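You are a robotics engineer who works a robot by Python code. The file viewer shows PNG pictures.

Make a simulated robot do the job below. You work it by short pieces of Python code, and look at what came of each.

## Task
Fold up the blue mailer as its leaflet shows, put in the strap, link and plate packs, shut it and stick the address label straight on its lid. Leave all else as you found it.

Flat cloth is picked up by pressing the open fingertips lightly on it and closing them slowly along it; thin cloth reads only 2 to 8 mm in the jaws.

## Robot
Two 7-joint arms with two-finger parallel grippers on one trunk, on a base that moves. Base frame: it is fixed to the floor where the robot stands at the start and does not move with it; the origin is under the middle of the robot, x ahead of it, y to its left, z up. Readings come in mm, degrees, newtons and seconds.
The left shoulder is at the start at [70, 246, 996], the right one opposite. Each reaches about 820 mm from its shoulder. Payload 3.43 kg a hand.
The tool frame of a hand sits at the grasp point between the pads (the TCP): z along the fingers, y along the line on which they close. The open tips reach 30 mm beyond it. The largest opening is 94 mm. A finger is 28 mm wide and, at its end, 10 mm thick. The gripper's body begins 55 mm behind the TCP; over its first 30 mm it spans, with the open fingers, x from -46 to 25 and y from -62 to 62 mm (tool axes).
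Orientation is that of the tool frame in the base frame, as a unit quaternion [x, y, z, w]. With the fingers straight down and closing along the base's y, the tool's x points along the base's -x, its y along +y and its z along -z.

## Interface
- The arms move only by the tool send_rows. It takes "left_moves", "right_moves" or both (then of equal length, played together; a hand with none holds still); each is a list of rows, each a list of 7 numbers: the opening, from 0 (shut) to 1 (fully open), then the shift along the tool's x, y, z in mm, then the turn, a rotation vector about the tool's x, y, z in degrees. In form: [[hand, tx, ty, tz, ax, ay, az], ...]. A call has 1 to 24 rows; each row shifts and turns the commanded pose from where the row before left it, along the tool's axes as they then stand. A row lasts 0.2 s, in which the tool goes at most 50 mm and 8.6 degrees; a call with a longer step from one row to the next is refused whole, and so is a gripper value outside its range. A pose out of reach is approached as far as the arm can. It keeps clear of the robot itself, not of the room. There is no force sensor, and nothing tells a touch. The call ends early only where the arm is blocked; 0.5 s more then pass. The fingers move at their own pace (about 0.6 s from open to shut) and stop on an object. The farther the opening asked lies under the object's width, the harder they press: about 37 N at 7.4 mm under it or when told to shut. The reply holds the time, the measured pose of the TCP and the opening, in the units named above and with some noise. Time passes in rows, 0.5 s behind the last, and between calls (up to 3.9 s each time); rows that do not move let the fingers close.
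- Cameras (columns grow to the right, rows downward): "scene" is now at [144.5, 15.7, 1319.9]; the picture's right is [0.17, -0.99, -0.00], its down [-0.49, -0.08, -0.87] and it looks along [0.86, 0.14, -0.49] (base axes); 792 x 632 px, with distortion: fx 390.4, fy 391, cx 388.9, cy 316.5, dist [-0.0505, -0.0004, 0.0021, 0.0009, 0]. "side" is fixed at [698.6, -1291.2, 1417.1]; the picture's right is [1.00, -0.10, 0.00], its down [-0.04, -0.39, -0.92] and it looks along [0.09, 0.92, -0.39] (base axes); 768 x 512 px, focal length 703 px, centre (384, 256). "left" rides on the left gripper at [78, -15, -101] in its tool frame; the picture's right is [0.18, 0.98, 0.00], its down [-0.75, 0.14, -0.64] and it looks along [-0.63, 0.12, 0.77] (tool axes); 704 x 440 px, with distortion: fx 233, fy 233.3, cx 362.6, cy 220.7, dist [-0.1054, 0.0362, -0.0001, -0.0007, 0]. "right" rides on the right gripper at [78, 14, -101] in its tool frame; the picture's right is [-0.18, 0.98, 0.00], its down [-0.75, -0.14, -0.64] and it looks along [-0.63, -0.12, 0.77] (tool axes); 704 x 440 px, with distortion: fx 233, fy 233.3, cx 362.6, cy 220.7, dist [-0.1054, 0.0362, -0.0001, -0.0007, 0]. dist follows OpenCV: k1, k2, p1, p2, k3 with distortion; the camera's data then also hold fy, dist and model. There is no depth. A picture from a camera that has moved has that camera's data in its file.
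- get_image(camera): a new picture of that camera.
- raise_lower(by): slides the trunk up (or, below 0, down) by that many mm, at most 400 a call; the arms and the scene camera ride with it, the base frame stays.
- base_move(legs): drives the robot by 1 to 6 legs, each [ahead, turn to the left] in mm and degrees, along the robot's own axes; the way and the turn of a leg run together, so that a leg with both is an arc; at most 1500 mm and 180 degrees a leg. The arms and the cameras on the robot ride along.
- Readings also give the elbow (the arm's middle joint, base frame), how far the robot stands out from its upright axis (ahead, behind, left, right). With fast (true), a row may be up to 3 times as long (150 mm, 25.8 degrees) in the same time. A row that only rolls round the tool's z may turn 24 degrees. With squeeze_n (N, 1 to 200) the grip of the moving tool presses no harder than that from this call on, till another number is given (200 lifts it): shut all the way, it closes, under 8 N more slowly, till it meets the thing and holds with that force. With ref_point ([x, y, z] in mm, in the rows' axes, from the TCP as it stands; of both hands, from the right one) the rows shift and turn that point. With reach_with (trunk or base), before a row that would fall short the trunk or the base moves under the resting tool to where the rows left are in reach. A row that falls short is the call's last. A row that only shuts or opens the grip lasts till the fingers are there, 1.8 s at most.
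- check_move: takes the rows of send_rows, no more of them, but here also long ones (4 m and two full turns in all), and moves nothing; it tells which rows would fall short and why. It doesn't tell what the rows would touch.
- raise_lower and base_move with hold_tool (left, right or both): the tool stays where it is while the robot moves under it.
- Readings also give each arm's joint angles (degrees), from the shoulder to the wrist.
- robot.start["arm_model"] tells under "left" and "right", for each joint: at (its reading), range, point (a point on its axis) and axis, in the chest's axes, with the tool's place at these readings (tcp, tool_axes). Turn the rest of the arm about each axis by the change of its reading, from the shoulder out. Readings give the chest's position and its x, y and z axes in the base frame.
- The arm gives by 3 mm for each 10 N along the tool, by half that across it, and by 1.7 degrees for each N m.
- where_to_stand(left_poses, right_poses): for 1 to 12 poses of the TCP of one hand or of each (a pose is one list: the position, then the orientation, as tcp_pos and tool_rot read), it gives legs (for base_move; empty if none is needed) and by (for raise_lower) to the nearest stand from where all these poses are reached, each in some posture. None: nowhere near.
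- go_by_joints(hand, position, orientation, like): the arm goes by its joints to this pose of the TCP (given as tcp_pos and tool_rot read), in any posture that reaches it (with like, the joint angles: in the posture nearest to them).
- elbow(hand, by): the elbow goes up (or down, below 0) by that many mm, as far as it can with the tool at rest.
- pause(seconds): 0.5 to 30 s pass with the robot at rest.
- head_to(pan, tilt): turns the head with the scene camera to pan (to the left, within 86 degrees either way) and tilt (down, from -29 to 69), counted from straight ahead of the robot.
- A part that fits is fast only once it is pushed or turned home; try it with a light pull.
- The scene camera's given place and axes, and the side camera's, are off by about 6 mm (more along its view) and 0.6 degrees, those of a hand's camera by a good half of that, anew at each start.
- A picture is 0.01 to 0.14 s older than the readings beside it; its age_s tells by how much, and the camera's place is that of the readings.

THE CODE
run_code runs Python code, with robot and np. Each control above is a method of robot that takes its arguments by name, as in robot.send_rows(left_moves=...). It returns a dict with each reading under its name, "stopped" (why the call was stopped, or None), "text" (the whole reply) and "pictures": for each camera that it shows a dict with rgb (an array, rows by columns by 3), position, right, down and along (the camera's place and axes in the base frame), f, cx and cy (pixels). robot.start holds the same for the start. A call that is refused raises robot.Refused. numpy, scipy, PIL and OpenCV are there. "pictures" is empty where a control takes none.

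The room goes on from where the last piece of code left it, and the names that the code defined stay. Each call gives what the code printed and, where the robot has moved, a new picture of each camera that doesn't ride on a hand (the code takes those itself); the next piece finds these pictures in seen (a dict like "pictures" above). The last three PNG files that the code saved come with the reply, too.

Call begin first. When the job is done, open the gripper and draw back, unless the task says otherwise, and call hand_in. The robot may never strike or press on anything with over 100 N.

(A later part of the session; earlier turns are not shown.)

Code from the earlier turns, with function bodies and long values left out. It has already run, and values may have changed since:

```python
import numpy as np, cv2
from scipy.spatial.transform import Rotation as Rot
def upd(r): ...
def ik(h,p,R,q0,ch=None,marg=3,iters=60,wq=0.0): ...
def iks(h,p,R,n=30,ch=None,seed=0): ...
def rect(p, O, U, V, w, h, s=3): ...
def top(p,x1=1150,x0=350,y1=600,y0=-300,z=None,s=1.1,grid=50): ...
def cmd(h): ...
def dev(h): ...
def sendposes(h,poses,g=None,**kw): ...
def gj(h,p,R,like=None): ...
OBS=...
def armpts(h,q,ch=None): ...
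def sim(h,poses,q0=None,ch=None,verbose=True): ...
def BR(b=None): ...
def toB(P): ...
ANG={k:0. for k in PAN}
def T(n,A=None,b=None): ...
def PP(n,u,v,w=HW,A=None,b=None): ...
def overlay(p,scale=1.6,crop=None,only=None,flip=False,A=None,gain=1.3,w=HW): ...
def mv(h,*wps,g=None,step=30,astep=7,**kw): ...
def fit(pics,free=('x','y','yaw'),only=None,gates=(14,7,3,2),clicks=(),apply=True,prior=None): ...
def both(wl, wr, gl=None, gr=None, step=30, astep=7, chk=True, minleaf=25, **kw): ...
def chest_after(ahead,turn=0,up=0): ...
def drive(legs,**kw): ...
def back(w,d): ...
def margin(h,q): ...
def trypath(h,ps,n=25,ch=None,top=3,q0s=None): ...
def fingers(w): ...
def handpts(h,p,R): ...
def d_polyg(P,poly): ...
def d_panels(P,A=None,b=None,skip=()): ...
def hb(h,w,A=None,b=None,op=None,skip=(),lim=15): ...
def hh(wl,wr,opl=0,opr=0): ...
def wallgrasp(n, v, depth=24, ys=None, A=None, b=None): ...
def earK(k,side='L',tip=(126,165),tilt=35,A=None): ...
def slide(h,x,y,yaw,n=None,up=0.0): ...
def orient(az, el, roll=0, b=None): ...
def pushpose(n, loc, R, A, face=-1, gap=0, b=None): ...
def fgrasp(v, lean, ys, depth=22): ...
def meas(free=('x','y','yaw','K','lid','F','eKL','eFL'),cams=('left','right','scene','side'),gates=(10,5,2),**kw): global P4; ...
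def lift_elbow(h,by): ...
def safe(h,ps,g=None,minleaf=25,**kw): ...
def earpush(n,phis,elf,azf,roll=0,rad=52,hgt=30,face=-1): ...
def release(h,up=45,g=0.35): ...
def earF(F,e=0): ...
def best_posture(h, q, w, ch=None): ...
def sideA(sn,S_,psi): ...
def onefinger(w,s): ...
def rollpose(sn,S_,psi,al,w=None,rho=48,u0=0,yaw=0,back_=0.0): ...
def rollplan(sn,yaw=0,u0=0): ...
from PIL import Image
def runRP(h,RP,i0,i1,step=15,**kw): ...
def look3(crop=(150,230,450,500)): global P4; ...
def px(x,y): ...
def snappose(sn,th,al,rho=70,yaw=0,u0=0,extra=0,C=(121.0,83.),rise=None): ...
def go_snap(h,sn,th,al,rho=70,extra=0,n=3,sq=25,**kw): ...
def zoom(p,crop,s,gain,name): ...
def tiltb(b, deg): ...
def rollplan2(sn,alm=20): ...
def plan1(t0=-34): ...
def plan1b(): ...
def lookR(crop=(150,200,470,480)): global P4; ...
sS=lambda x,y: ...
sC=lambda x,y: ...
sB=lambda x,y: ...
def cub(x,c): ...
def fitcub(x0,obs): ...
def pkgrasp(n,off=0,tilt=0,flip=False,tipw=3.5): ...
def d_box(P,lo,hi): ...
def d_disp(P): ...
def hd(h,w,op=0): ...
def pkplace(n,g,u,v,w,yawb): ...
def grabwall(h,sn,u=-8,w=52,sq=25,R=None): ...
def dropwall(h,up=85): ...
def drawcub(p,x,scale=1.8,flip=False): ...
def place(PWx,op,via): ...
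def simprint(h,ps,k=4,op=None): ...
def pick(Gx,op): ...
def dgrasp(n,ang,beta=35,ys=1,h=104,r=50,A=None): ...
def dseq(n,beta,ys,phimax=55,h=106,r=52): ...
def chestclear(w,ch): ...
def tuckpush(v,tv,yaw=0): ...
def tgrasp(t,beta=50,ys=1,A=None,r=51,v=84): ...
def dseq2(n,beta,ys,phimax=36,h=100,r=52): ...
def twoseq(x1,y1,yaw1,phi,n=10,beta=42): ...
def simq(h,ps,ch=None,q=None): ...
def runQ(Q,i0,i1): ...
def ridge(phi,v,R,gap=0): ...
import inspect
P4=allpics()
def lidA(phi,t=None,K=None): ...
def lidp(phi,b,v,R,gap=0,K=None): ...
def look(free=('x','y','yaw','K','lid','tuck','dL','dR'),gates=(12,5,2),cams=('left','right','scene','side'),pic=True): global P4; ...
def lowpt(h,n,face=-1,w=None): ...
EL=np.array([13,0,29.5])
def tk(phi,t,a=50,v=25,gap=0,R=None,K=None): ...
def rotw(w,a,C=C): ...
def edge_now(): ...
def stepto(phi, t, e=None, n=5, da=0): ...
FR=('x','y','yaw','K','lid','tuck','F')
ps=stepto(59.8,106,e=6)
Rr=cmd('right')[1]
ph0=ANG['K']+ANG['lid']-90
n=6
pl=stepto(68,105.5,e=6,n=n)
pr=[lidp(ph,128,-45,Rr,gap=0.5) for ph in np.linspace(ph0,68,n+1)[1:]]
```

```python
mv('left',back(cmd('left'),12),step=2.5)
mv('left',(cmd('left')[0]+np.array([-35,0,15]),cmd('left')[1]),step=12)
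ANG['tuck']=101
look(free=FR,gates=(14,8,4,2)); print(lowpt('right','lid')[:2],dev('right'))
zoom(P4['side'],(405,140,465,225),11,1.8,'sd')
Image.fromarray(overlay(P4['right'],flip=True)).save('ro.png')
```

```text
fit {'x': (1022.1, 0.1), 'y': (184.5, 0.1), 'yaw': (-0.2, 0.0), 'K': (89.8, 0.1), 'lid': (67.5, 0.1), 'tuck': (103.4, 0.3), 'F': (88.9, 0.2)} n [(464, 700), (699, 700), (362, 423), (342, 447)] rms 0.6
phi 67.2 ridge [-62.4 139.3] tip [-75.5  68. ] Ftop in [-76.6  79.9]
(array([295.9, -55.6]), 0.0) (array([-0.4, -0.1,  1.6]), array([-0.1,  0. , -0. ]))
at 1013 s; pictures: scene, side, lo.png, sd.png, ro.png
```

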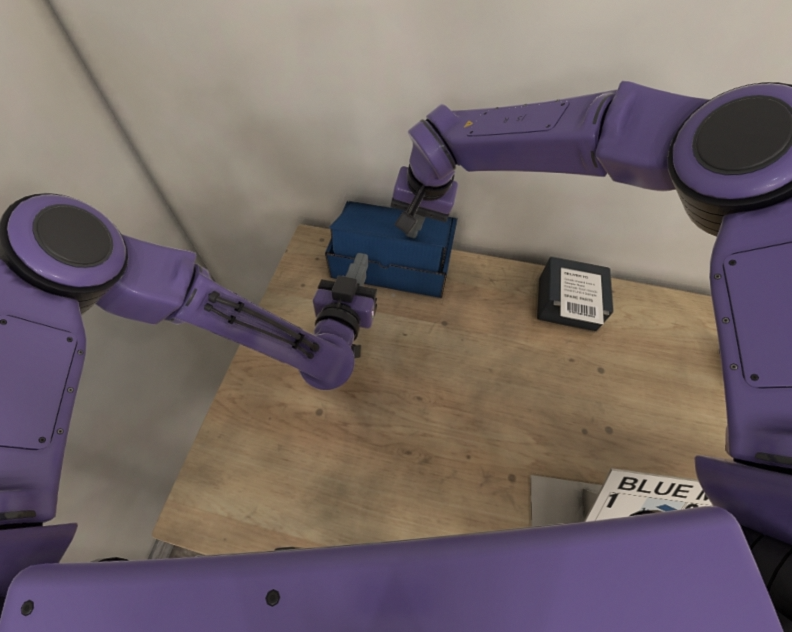

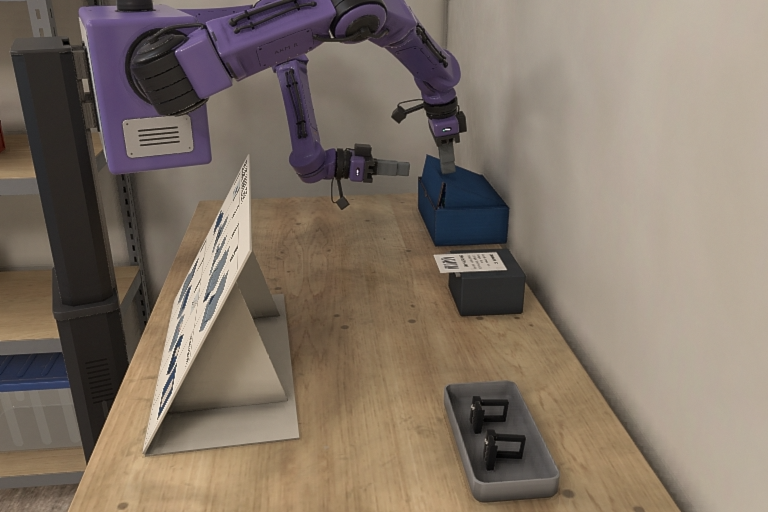

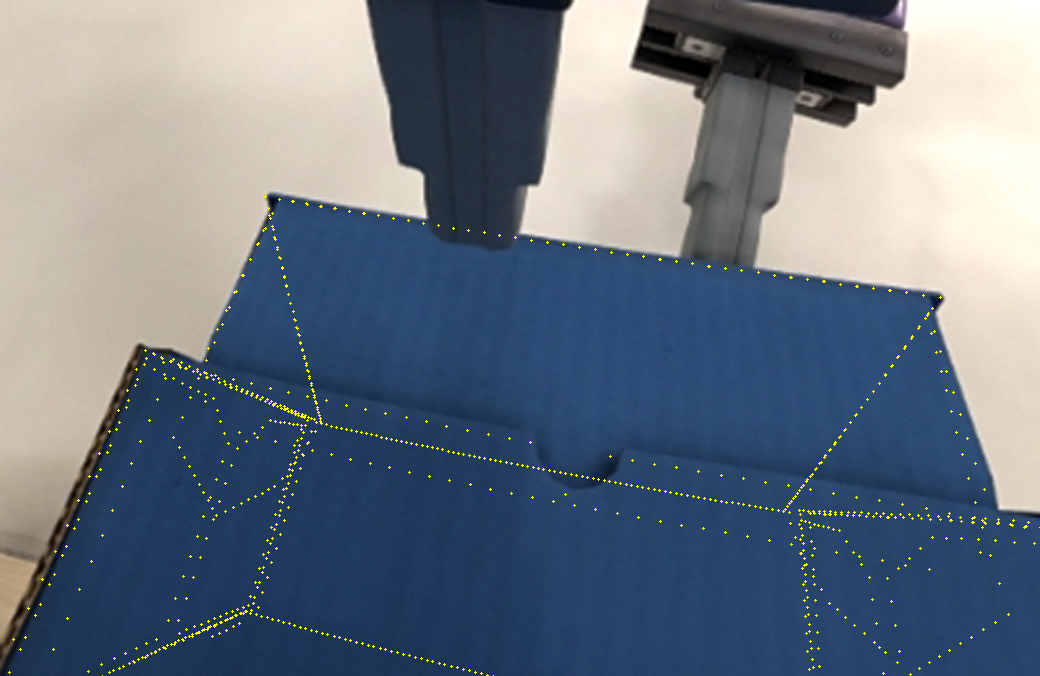

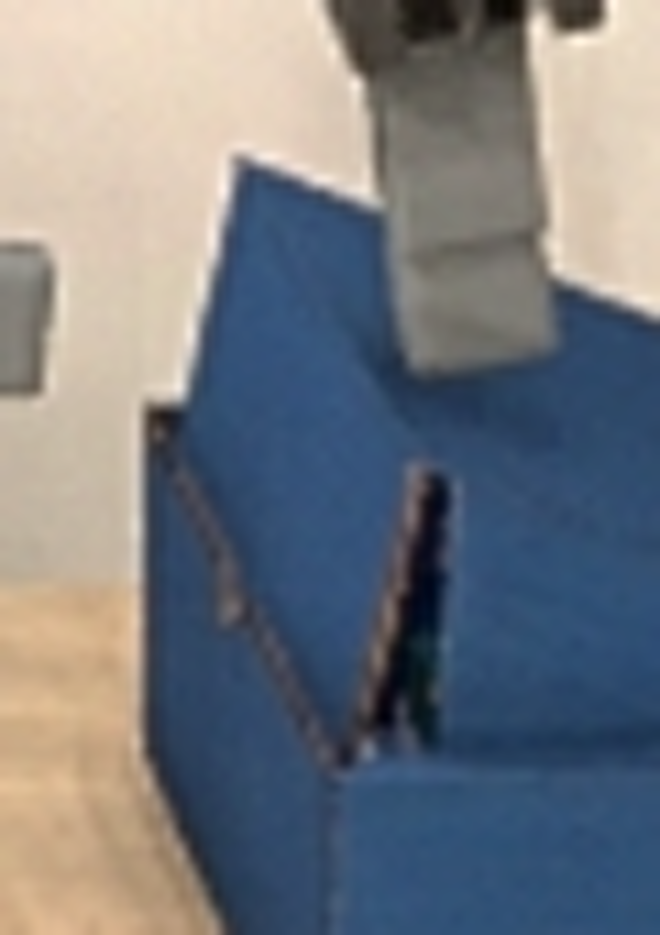

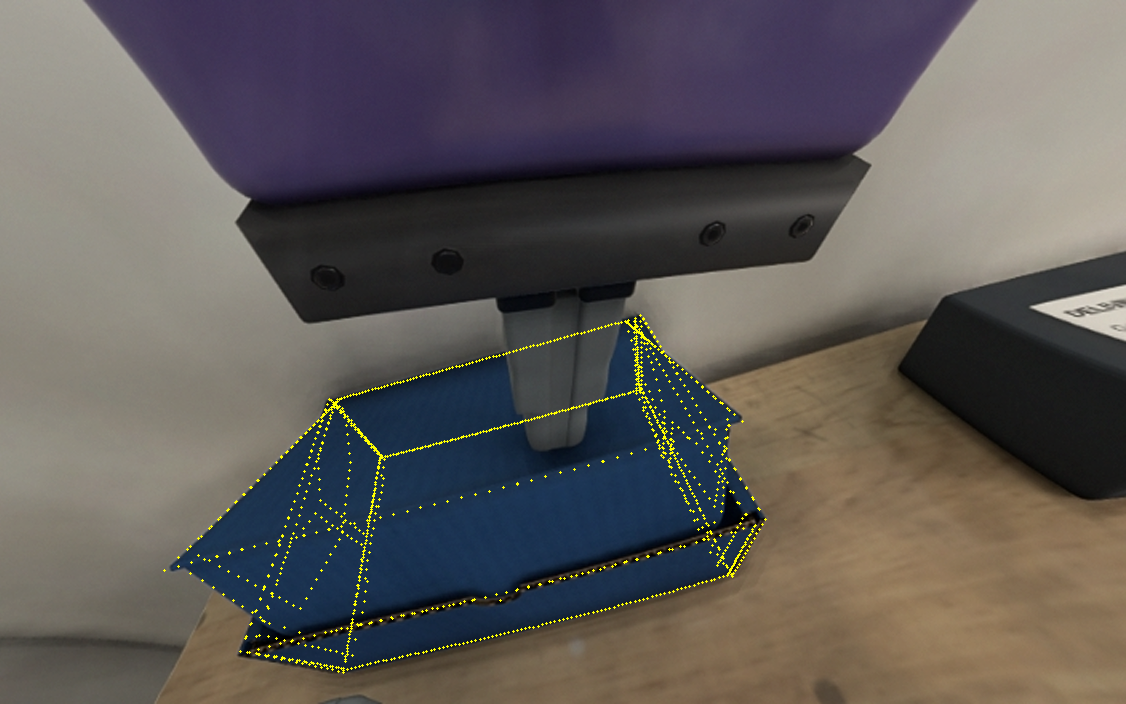

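```python
loc,s,Pc=lowpt('right','lid'); p0,R0=cmd('right'); ph0=ANG['K']+ANG['lid']-90; P0=PP('lid',*loc,0)
def arc(ph): return (p0+PP('lid',*loc,0,A=lidA(ph))-P0,R0)
for rng in (np.arange(69,76,2),np.arange(77,82,2),np.arange(83,86,2)):
    safe('right',[arc(ph) for ph in rng]); d=dev('right'); print(rng[-1],np.round(d[0],1),np.round(d[1],1))
    if d[0][2]>4: break
ANG.update(lidA(rng[-1],93))
look(free=FR,gates=(14,8,4,2)); print(lowpt('right','lid')[:2],dev('right'))
zoom(P4['side'],(405,160,525,255),8,1.8,'sd')
zoom(P4['right'],(100,0,600,300),2.2,1.5,'ro')
```

```text
75 [-1.4  0.6  3.3] [-0.1  0.  -0. ]
81 [-1.  -0.2  1.4] [-0.1  0.  -0. ]
85 [-2.   0.9  1.6] [-0.2  0.  -0.2]
fit {'x': (1021.4, 0.1), 'y': (185.0, 0.1), 'yaw': (-0.0, 0.0), 'K': (89.0, 0.1), 'lid': (85.2, 0.1), 'tuck': (93.7, 0.9), 'F': (89.5, 0.1)} n [(462, 700), (690, 700), (371, 424), (331, 425)] rms 0.49
phi 84.2 ridge [-72.3  96.2] tip [-76.3  23.8] Ftop in [-75.9  79.9]
(array([298.1, -54.9]), -2.2) (array([-2. ,  0.9,  1.6]), array([-0.2,  0. , -0.2]))
at 1016 s; pictures: scene, side, lo.png, sd.png, ro.png
```

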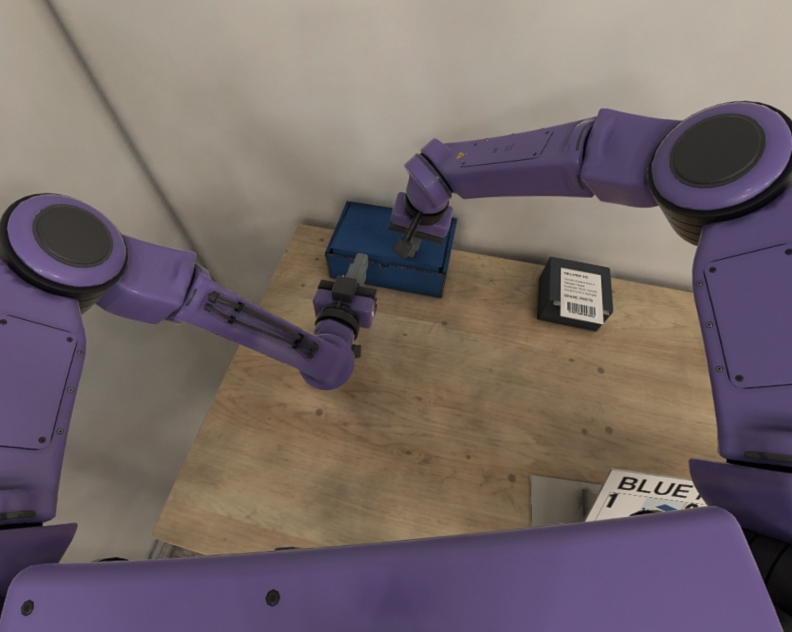

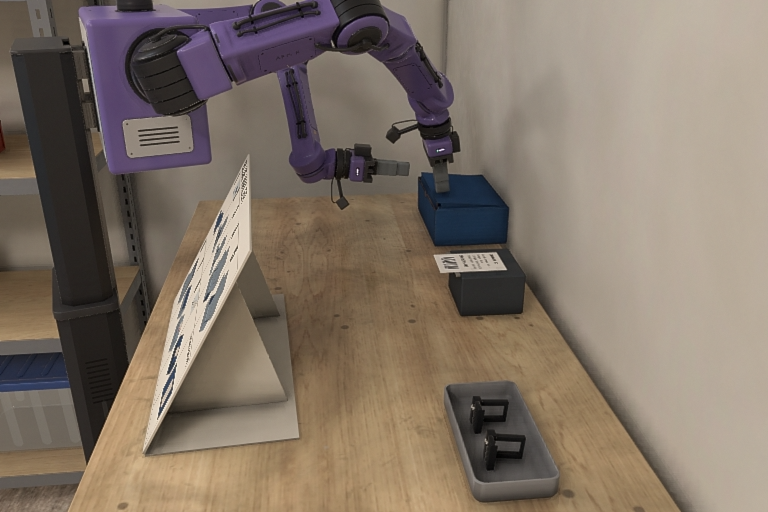

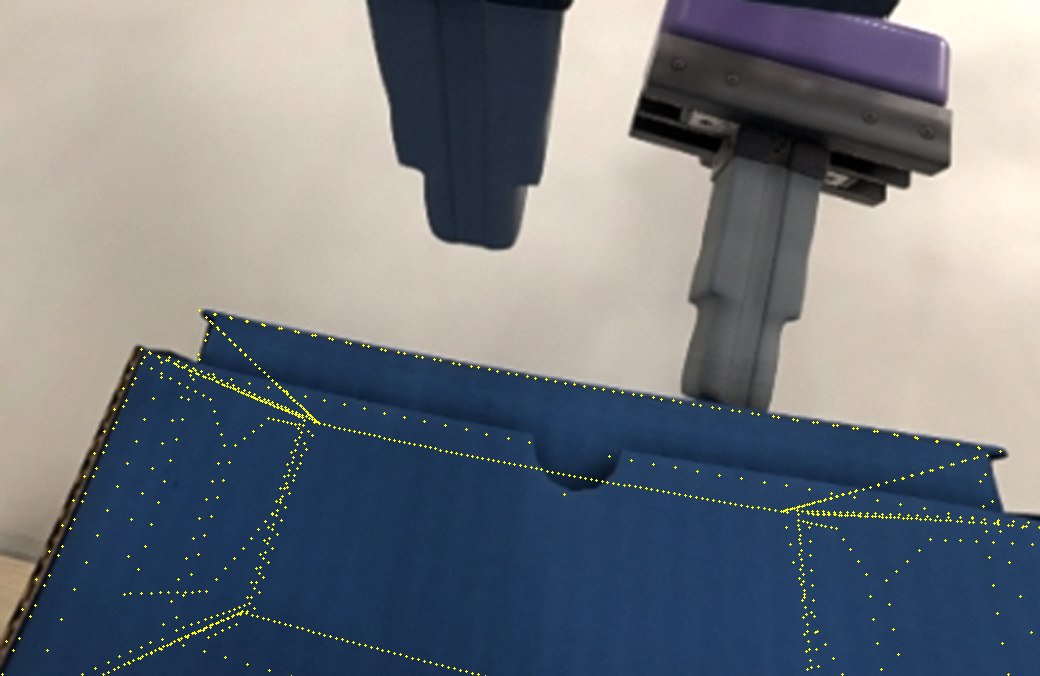

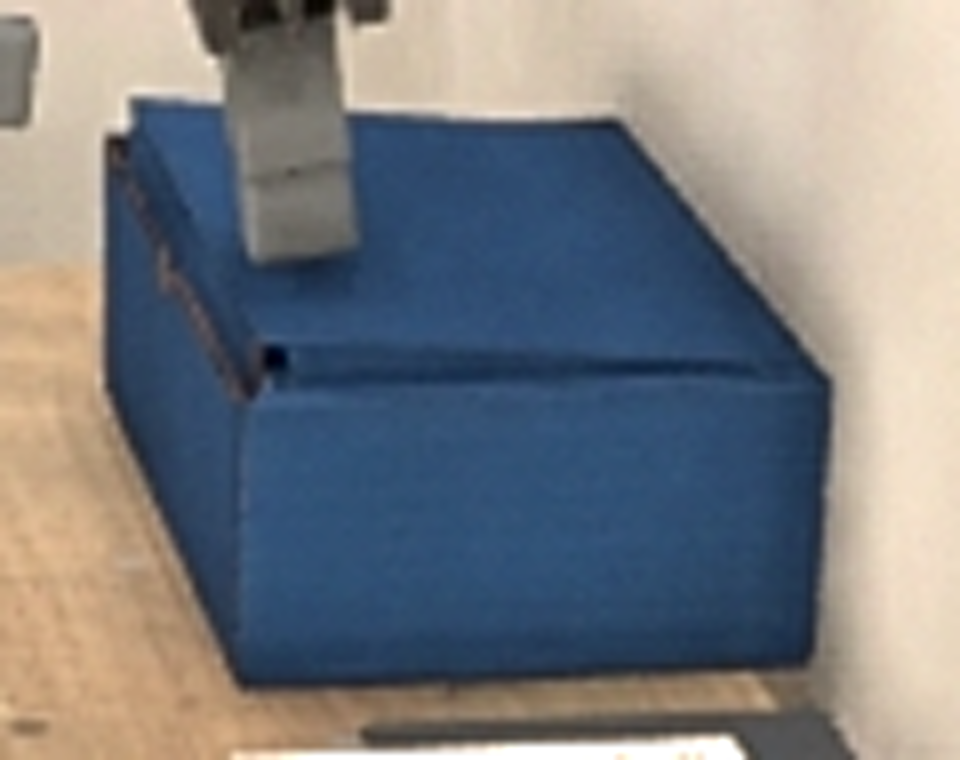

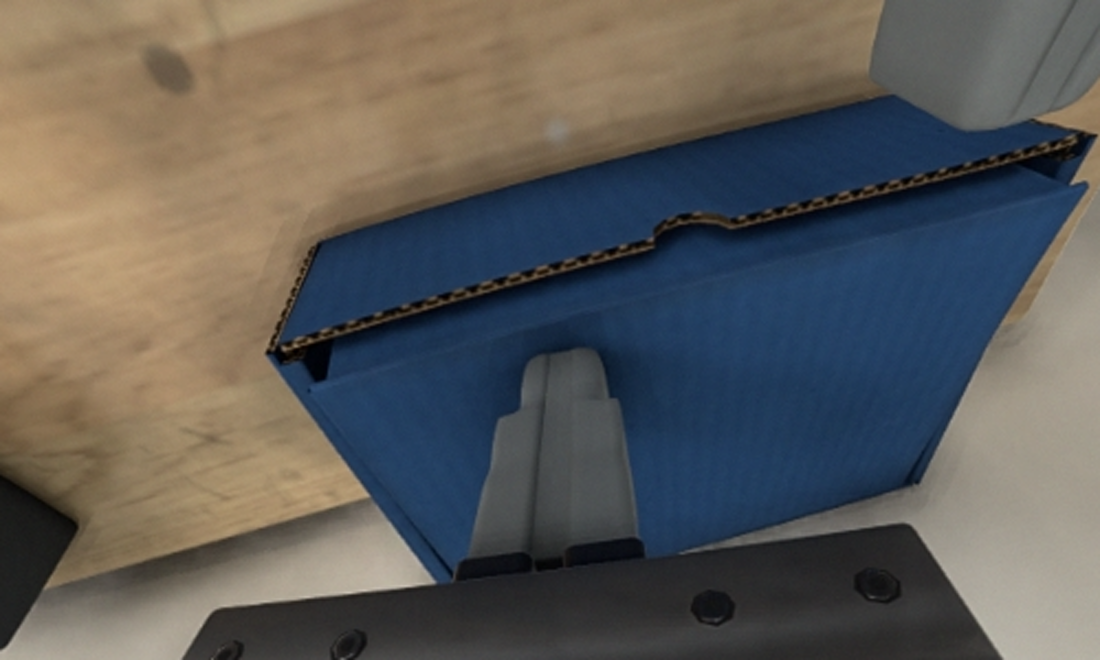

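```python
def dmean(h,n=3):
    a=[]
    for i in range(n): upd(robot.pause(seconds=0.5)); a.append(dev(h)[0])
    return np.mean(a,0)
b0=dmean('right'); print(b0)
p0,R0=cmd('right')
for d in (4,8,11,13,15,17,19,21):
    sendposes('right',[(p0+np.array([-0.04*d,0,-d]),R0)]); e=dmean('right',2)-b0
    print(d,np.round(e,1),'tip w',round(toB(lowpt('right','lid')[2])[2],1))
    if e[2]>2.0: break
ANG.update(lidA(91,90))
look(free=FR[:5],gates=(10,6,4,2))
zoom(P4['side'],(405,160,525,255),8,1.8,'sd')
zoom(P4['right'],(100,0,600,300),2.2,1.5,'ro')
```

```text
[-2.1  0.9  1.3]
4 [ 0.5 -0.5  0.8] tip w 91.7
8 [0.9 0.1 1.5] tip w 87.6
11 [ 0.5 -1.1 -0.4] tip w 82.7
13 [ 0.4 -0.7  0.8] tip w 82.1
15 [ 0.5 -0.4  1.5] tip w 80.7
17 [ 0.3 -0.   0.4] tip w 77.5
19 [ 0.1 -0.4  1. ] tip w 76.1
21 [ 0.9 -0.5  3.2] tip w 76.3
fit {'x': (1019.3, 0.0), 'y': (183.7, 0.1), 'yaw': (0.4, 0.0), 'K': (88.3, 0.1), 'lid': (92.8, 0.1)} n [(401, 700), (683, 700), (360, 406), (328, 420)] rms 0.69
phi 91.1 ridge [-72.2  77.9] tip [-72.1   5.3] Ftop in [-75.9  79.9]
at 1031 s; pictures: scene, side, lo.png, sd.png, ro.png
```

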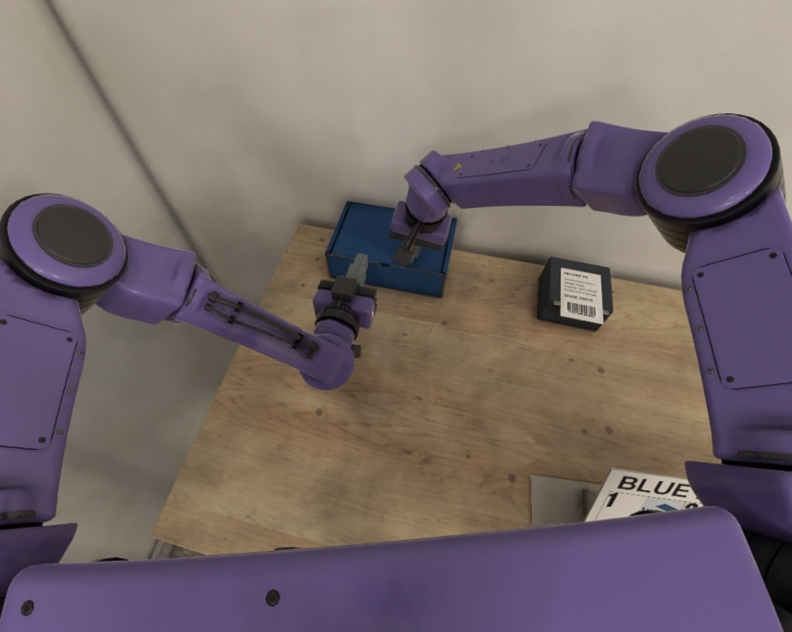

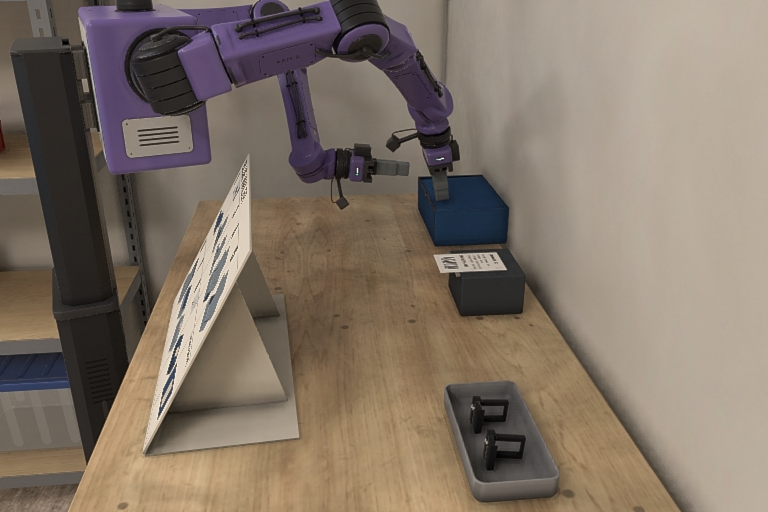

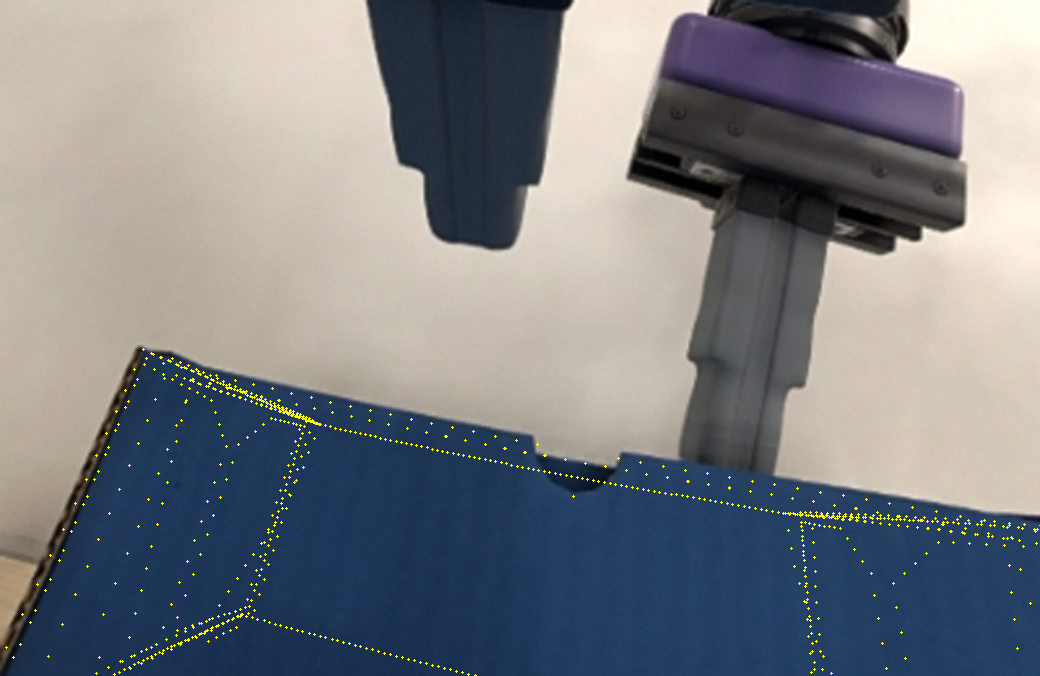

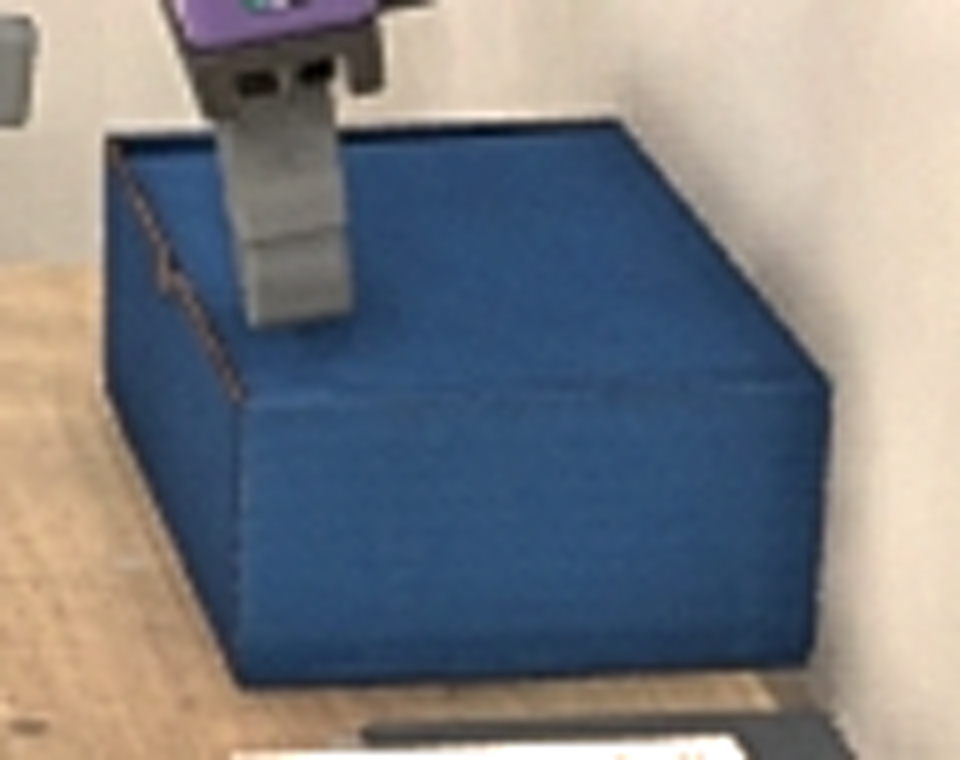

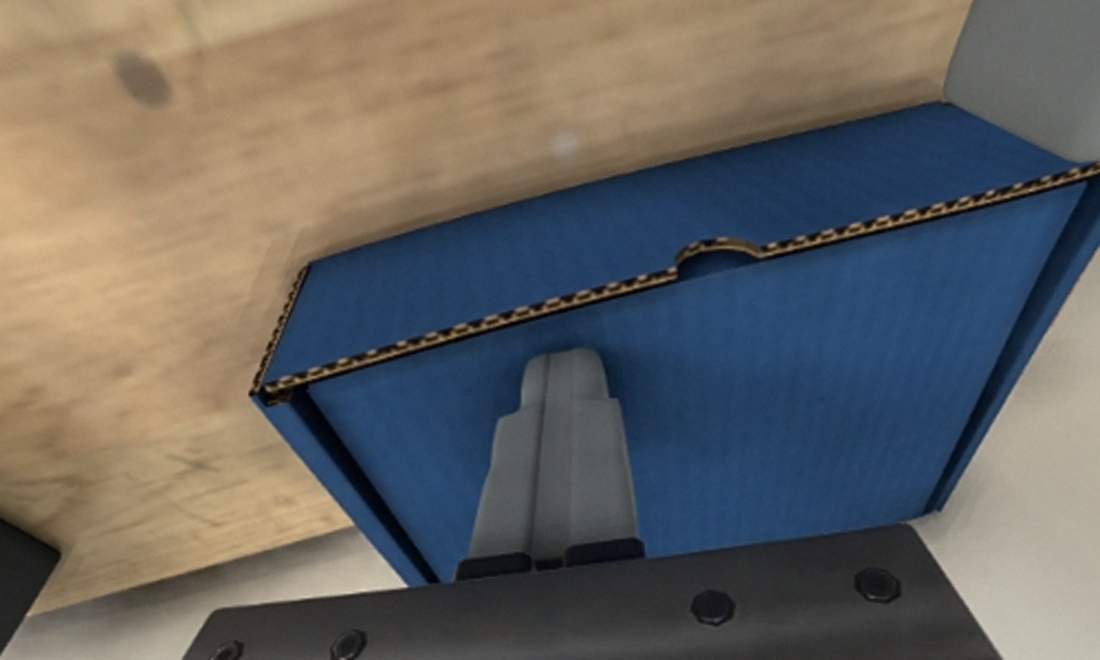

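```python
p0,R0=cmd('right')
mv('right',(p0+[0,0,16],R0),step=2)
mv('right',(p0+[0,0,40],R0),step=8)
upd(robot.pause(seconds=3))
look(free=FR[:5],gates=(10,6,4,2))
zoom(P4['side'],(405,160,525,255),8,1.8,'sd')
zoom(P4['right'],(100,0,600,300),2.2,1.5,'ro')
```

```text
fit {'x': (1019.6, 0.1), 'y': (183.9, 0.1), 'yaw': (0.4, 0.0), 'K': (88.1, 0.1), 'lid': (93.0, 0.1)} n [(436, 700), (696, 700), (365, 426), (321, 410)] rms 0.72
phi 91.1 ridge [-71.8  77.8] tip [-71.7   5.3] Ftop in [-75.9  79.9]
at 1037 s; pictures: scene, side, lo.png, sd.png, ro.png
```

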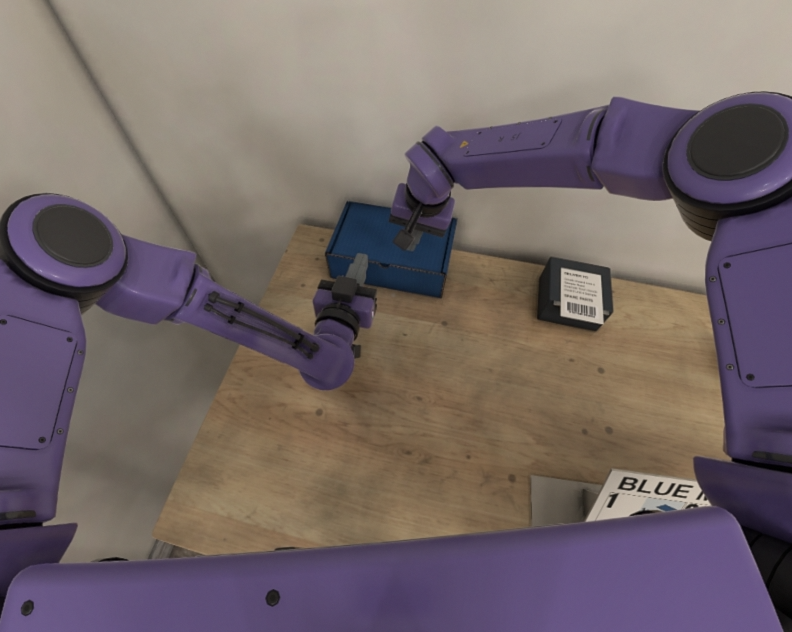

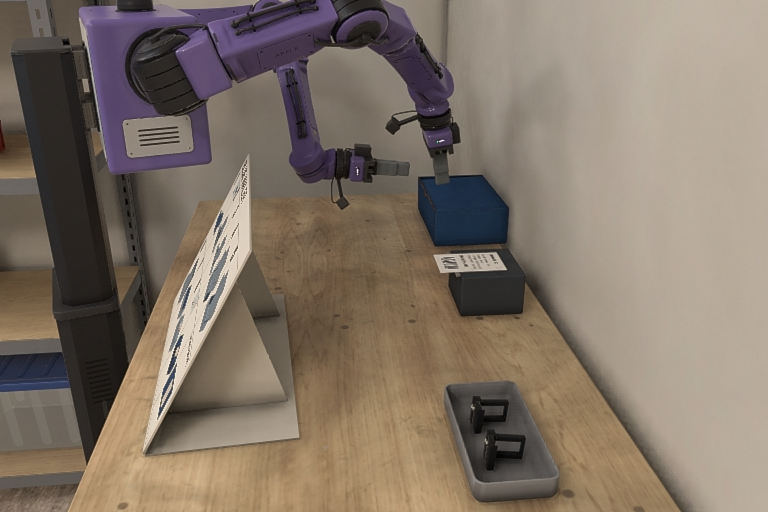

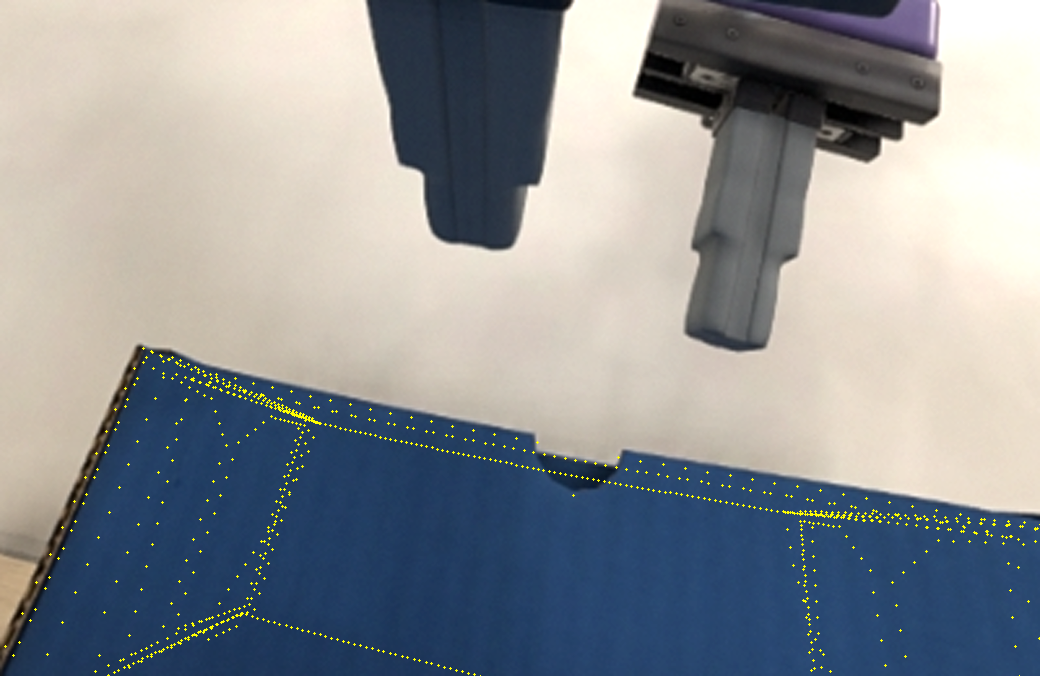

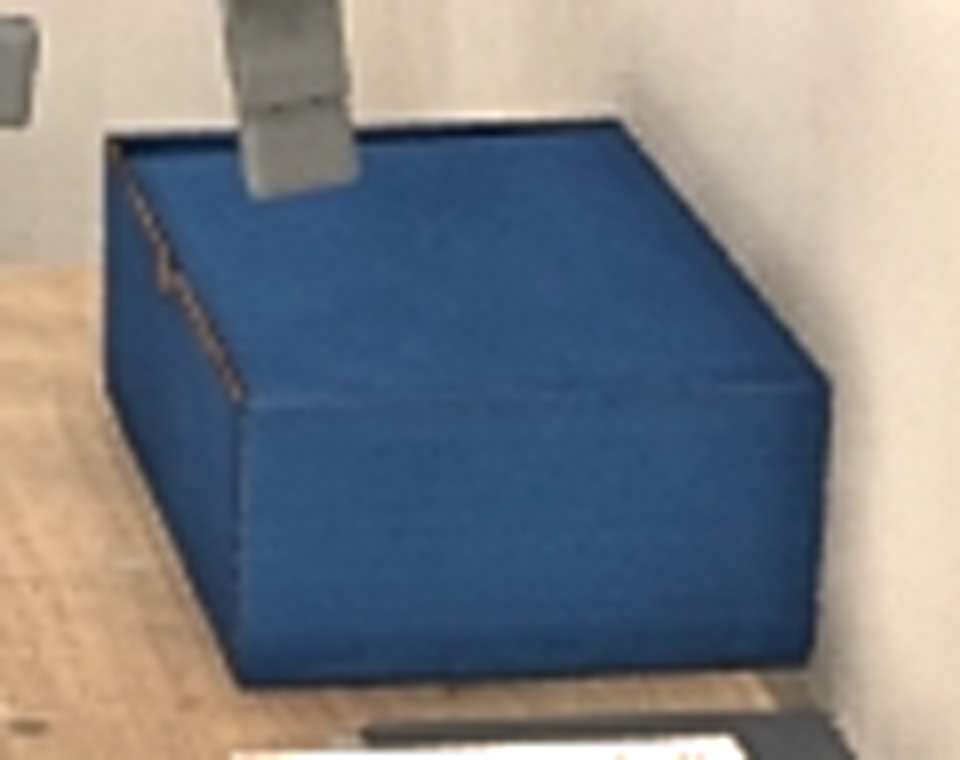

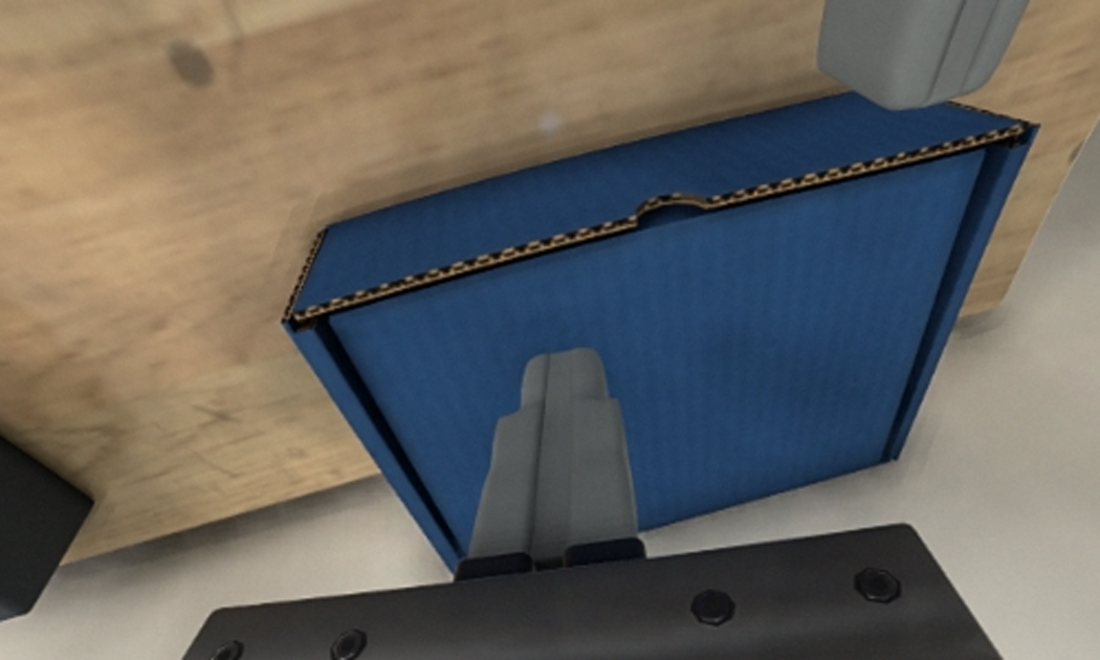

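```python
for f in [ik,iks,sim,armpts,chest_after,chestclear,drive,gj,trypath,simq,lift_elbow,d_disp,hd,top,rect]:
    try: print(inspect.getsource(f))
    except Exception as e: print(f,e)
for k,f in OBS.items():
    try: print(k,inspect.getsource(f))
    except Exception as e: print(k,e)
r=robot.pause(seconds=0.5); print(r['text'])
```

```text
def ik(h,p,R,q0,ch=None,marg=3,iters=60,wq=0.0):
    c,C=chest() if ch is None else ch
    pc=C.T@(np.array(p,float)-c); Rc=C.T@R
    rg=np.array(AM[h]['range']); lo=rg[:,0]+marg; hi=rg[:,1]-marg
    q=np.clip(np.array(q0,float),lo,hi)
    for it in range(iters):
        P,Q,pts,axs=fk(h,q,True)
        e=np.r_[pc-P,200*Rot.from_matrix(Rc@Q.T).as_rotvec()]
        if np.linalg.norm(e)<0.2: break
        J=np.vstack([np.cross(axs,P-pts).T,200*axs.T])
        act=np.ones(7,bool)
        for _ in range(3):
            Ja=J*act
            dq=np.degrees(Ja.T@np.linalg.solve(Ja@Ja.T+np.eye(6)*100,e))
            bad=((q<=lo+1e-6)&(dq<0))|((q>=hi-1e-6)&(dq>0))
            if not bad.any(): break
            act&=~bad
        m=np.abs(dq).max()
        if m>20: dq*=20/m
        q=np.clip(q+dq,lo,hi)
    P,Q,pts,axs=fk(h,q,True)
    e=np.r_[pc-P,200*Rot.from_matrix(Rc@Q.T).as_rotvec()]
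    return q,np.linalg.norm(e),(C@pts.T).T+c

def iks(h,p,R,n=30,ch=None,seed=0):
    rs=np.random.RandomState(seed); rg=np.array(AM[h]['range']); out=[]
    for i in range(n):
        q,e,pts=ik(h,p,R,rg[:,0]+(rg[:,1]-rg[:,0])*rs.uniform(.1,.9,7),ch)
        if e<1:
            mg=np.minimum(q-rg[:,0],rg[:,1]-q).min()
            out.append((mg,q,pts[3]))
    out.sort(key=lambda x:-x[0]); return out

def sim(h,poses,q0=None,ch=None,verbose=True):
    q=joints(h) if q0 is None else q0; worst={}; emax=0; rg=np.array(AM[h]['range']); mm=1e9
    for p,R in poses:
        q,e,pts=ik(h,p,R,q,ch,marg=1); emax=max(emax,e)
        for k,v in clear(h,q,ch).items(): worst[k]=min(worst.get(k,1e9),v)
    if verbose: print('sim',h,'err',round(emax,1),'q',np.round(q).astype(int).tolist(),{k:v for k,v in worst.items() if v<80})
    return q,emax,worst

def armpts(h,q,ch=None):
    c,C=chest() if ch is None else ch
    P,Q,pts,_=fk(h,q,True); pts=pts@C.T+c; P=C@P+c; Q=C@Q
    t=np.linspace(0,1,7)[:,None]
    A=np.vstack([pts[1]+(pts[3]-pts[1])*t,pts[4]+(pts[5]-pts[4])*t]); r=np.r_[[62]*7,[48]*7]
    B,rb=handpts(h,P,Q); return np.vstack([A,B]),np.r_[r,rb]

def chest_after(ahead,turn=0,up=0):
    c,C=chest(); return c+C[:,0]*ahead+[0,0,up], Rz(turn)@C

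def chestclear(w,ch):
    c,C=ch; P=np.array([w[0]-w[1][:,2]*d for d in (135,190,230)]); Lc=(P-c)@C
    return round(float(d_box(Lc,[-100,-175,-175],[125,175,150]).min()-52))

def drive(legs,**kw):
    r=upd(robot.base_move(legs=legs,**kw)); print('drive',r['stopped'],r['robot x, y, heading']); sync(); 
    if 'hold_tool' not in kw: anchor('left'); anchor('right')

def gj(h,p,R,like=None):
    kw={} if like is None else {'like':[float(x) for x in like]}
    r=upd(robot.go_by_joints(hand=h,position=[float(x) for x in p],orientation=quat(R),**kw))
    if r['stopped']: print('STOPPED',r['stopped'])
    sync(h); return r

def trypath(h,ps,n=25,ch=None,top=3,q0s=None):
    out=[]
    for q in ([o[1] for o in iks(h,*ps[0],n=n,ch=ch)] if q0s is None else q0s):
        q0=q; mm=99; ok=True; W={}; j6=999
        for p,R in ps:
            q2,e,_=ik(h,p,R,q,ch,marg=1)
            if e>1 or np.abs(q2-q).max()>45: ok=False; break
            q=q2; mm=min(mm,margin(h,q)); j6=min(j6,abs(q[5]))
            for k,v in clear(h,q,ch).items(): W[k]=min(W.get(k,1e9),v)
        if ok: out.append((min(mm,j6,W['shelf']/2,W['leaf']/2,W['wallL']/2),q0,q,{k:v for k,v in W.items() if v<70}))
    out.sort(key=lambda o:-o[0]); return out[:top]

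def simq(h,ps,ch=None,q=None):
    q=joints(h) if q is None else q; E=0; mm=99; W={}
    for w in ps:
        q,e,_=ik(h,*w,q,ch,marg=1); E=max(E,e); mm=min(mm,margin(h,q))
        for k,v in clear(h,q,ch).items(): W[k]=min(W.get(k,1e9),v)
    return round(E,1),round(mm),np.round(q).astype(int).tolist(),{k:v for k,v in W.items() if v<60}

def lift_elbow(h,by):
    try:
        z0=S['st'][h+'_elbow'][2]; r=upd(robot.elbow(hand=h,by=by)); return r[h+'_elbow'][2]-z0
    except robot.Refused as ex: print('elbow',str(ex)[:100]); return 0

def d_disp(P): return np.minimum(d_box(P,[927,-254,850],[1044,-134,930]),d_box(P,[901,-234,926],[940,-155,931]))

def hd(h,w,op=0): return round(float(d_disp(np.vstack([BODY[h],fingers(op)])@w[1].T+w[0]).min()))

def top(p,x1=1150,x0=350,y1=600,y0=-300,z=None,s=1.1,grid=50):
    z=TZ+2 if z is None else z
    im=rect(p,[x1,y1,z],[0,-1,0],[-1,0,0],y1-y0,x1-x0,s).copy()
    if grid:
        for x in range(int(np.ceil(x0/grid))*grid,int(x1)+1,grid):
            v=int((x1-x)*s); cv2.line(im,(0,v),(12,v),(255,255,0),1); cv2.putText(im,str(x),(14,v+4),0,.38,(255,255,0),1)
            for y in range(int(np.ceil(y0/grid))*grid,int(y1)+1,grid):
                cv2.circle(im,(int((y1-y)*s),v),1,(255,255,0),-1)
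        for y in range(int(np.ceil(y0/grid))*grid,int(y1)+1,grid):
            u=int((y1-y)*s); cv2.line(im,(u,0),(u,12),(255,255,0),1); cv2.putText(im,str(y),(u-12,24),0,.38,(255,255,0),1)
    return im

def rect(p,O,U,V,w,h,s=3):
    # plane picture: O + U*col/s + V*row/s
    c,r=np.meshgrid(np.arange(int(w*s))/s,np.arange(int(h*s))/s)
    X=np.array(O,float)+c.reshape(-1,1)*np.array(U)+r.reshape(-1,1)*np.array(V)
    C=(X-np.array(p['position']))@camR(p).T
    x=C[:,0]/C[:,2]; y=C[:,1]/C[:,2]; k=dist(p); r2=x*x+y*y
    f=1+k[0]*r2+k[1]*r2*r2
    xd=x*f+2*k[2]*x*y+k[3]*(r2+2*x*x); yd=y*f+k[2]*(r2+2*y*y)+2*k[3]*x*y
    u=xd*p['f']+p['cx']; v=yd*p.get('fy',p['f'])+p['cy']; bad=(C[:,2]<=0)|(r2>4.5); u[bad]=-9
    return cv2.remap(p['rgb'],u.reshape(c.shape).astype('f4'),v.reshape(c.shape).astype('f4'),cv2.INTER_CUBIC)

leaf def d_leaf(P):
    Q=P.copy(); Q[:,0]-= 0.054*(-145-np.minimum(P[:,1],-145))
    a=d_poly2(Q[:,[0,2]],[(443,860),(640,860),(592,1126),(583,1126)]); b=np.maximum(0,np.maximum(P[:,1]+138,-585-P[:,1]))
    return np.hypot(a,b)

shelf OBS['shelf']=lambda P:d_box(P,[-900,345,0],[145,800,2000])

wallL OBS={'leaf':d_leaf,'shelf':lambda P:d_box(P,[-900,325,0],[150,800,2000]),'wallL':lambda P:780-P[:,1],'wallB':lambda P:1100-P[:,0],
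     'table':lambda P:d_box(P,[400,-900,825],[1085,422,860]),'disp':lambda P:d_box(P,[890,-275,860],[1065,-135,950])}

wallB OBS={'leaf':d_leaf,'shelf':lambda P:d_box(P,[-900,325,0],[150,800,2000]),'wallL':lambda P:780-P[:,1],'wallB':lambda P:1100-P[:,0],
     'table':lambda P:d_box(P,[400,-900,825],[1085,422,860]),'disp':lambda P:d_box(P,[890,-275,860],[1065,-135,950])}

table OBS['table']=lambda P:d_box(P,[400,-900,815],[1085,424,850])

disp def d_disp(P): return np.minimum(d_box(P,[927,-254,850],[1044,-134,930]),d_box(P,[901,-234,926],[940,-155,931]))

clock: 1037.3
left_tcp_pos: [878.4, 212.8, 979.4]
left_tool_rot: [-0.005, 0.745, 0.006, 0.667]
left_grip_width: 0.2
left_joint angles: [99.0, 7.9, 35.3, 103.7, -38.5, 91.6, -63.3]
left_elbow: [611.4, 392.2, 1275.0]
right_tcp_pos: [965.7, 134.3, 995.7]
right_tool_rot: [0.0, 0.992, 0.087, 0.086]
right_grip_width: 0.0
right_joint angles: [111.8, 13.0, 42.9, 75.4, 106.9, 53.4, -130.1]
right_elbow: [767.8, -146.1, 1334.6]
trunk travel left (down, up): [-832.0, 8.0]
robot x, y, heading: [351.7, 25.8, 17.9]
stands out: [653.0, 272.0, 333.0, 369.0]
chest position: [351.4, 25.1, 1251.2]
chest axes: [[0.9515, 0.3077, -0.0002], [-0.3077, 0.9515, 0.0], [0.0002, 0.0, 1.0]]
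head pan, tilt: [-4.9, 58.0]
at 1037 s; pictures: scene, side
```

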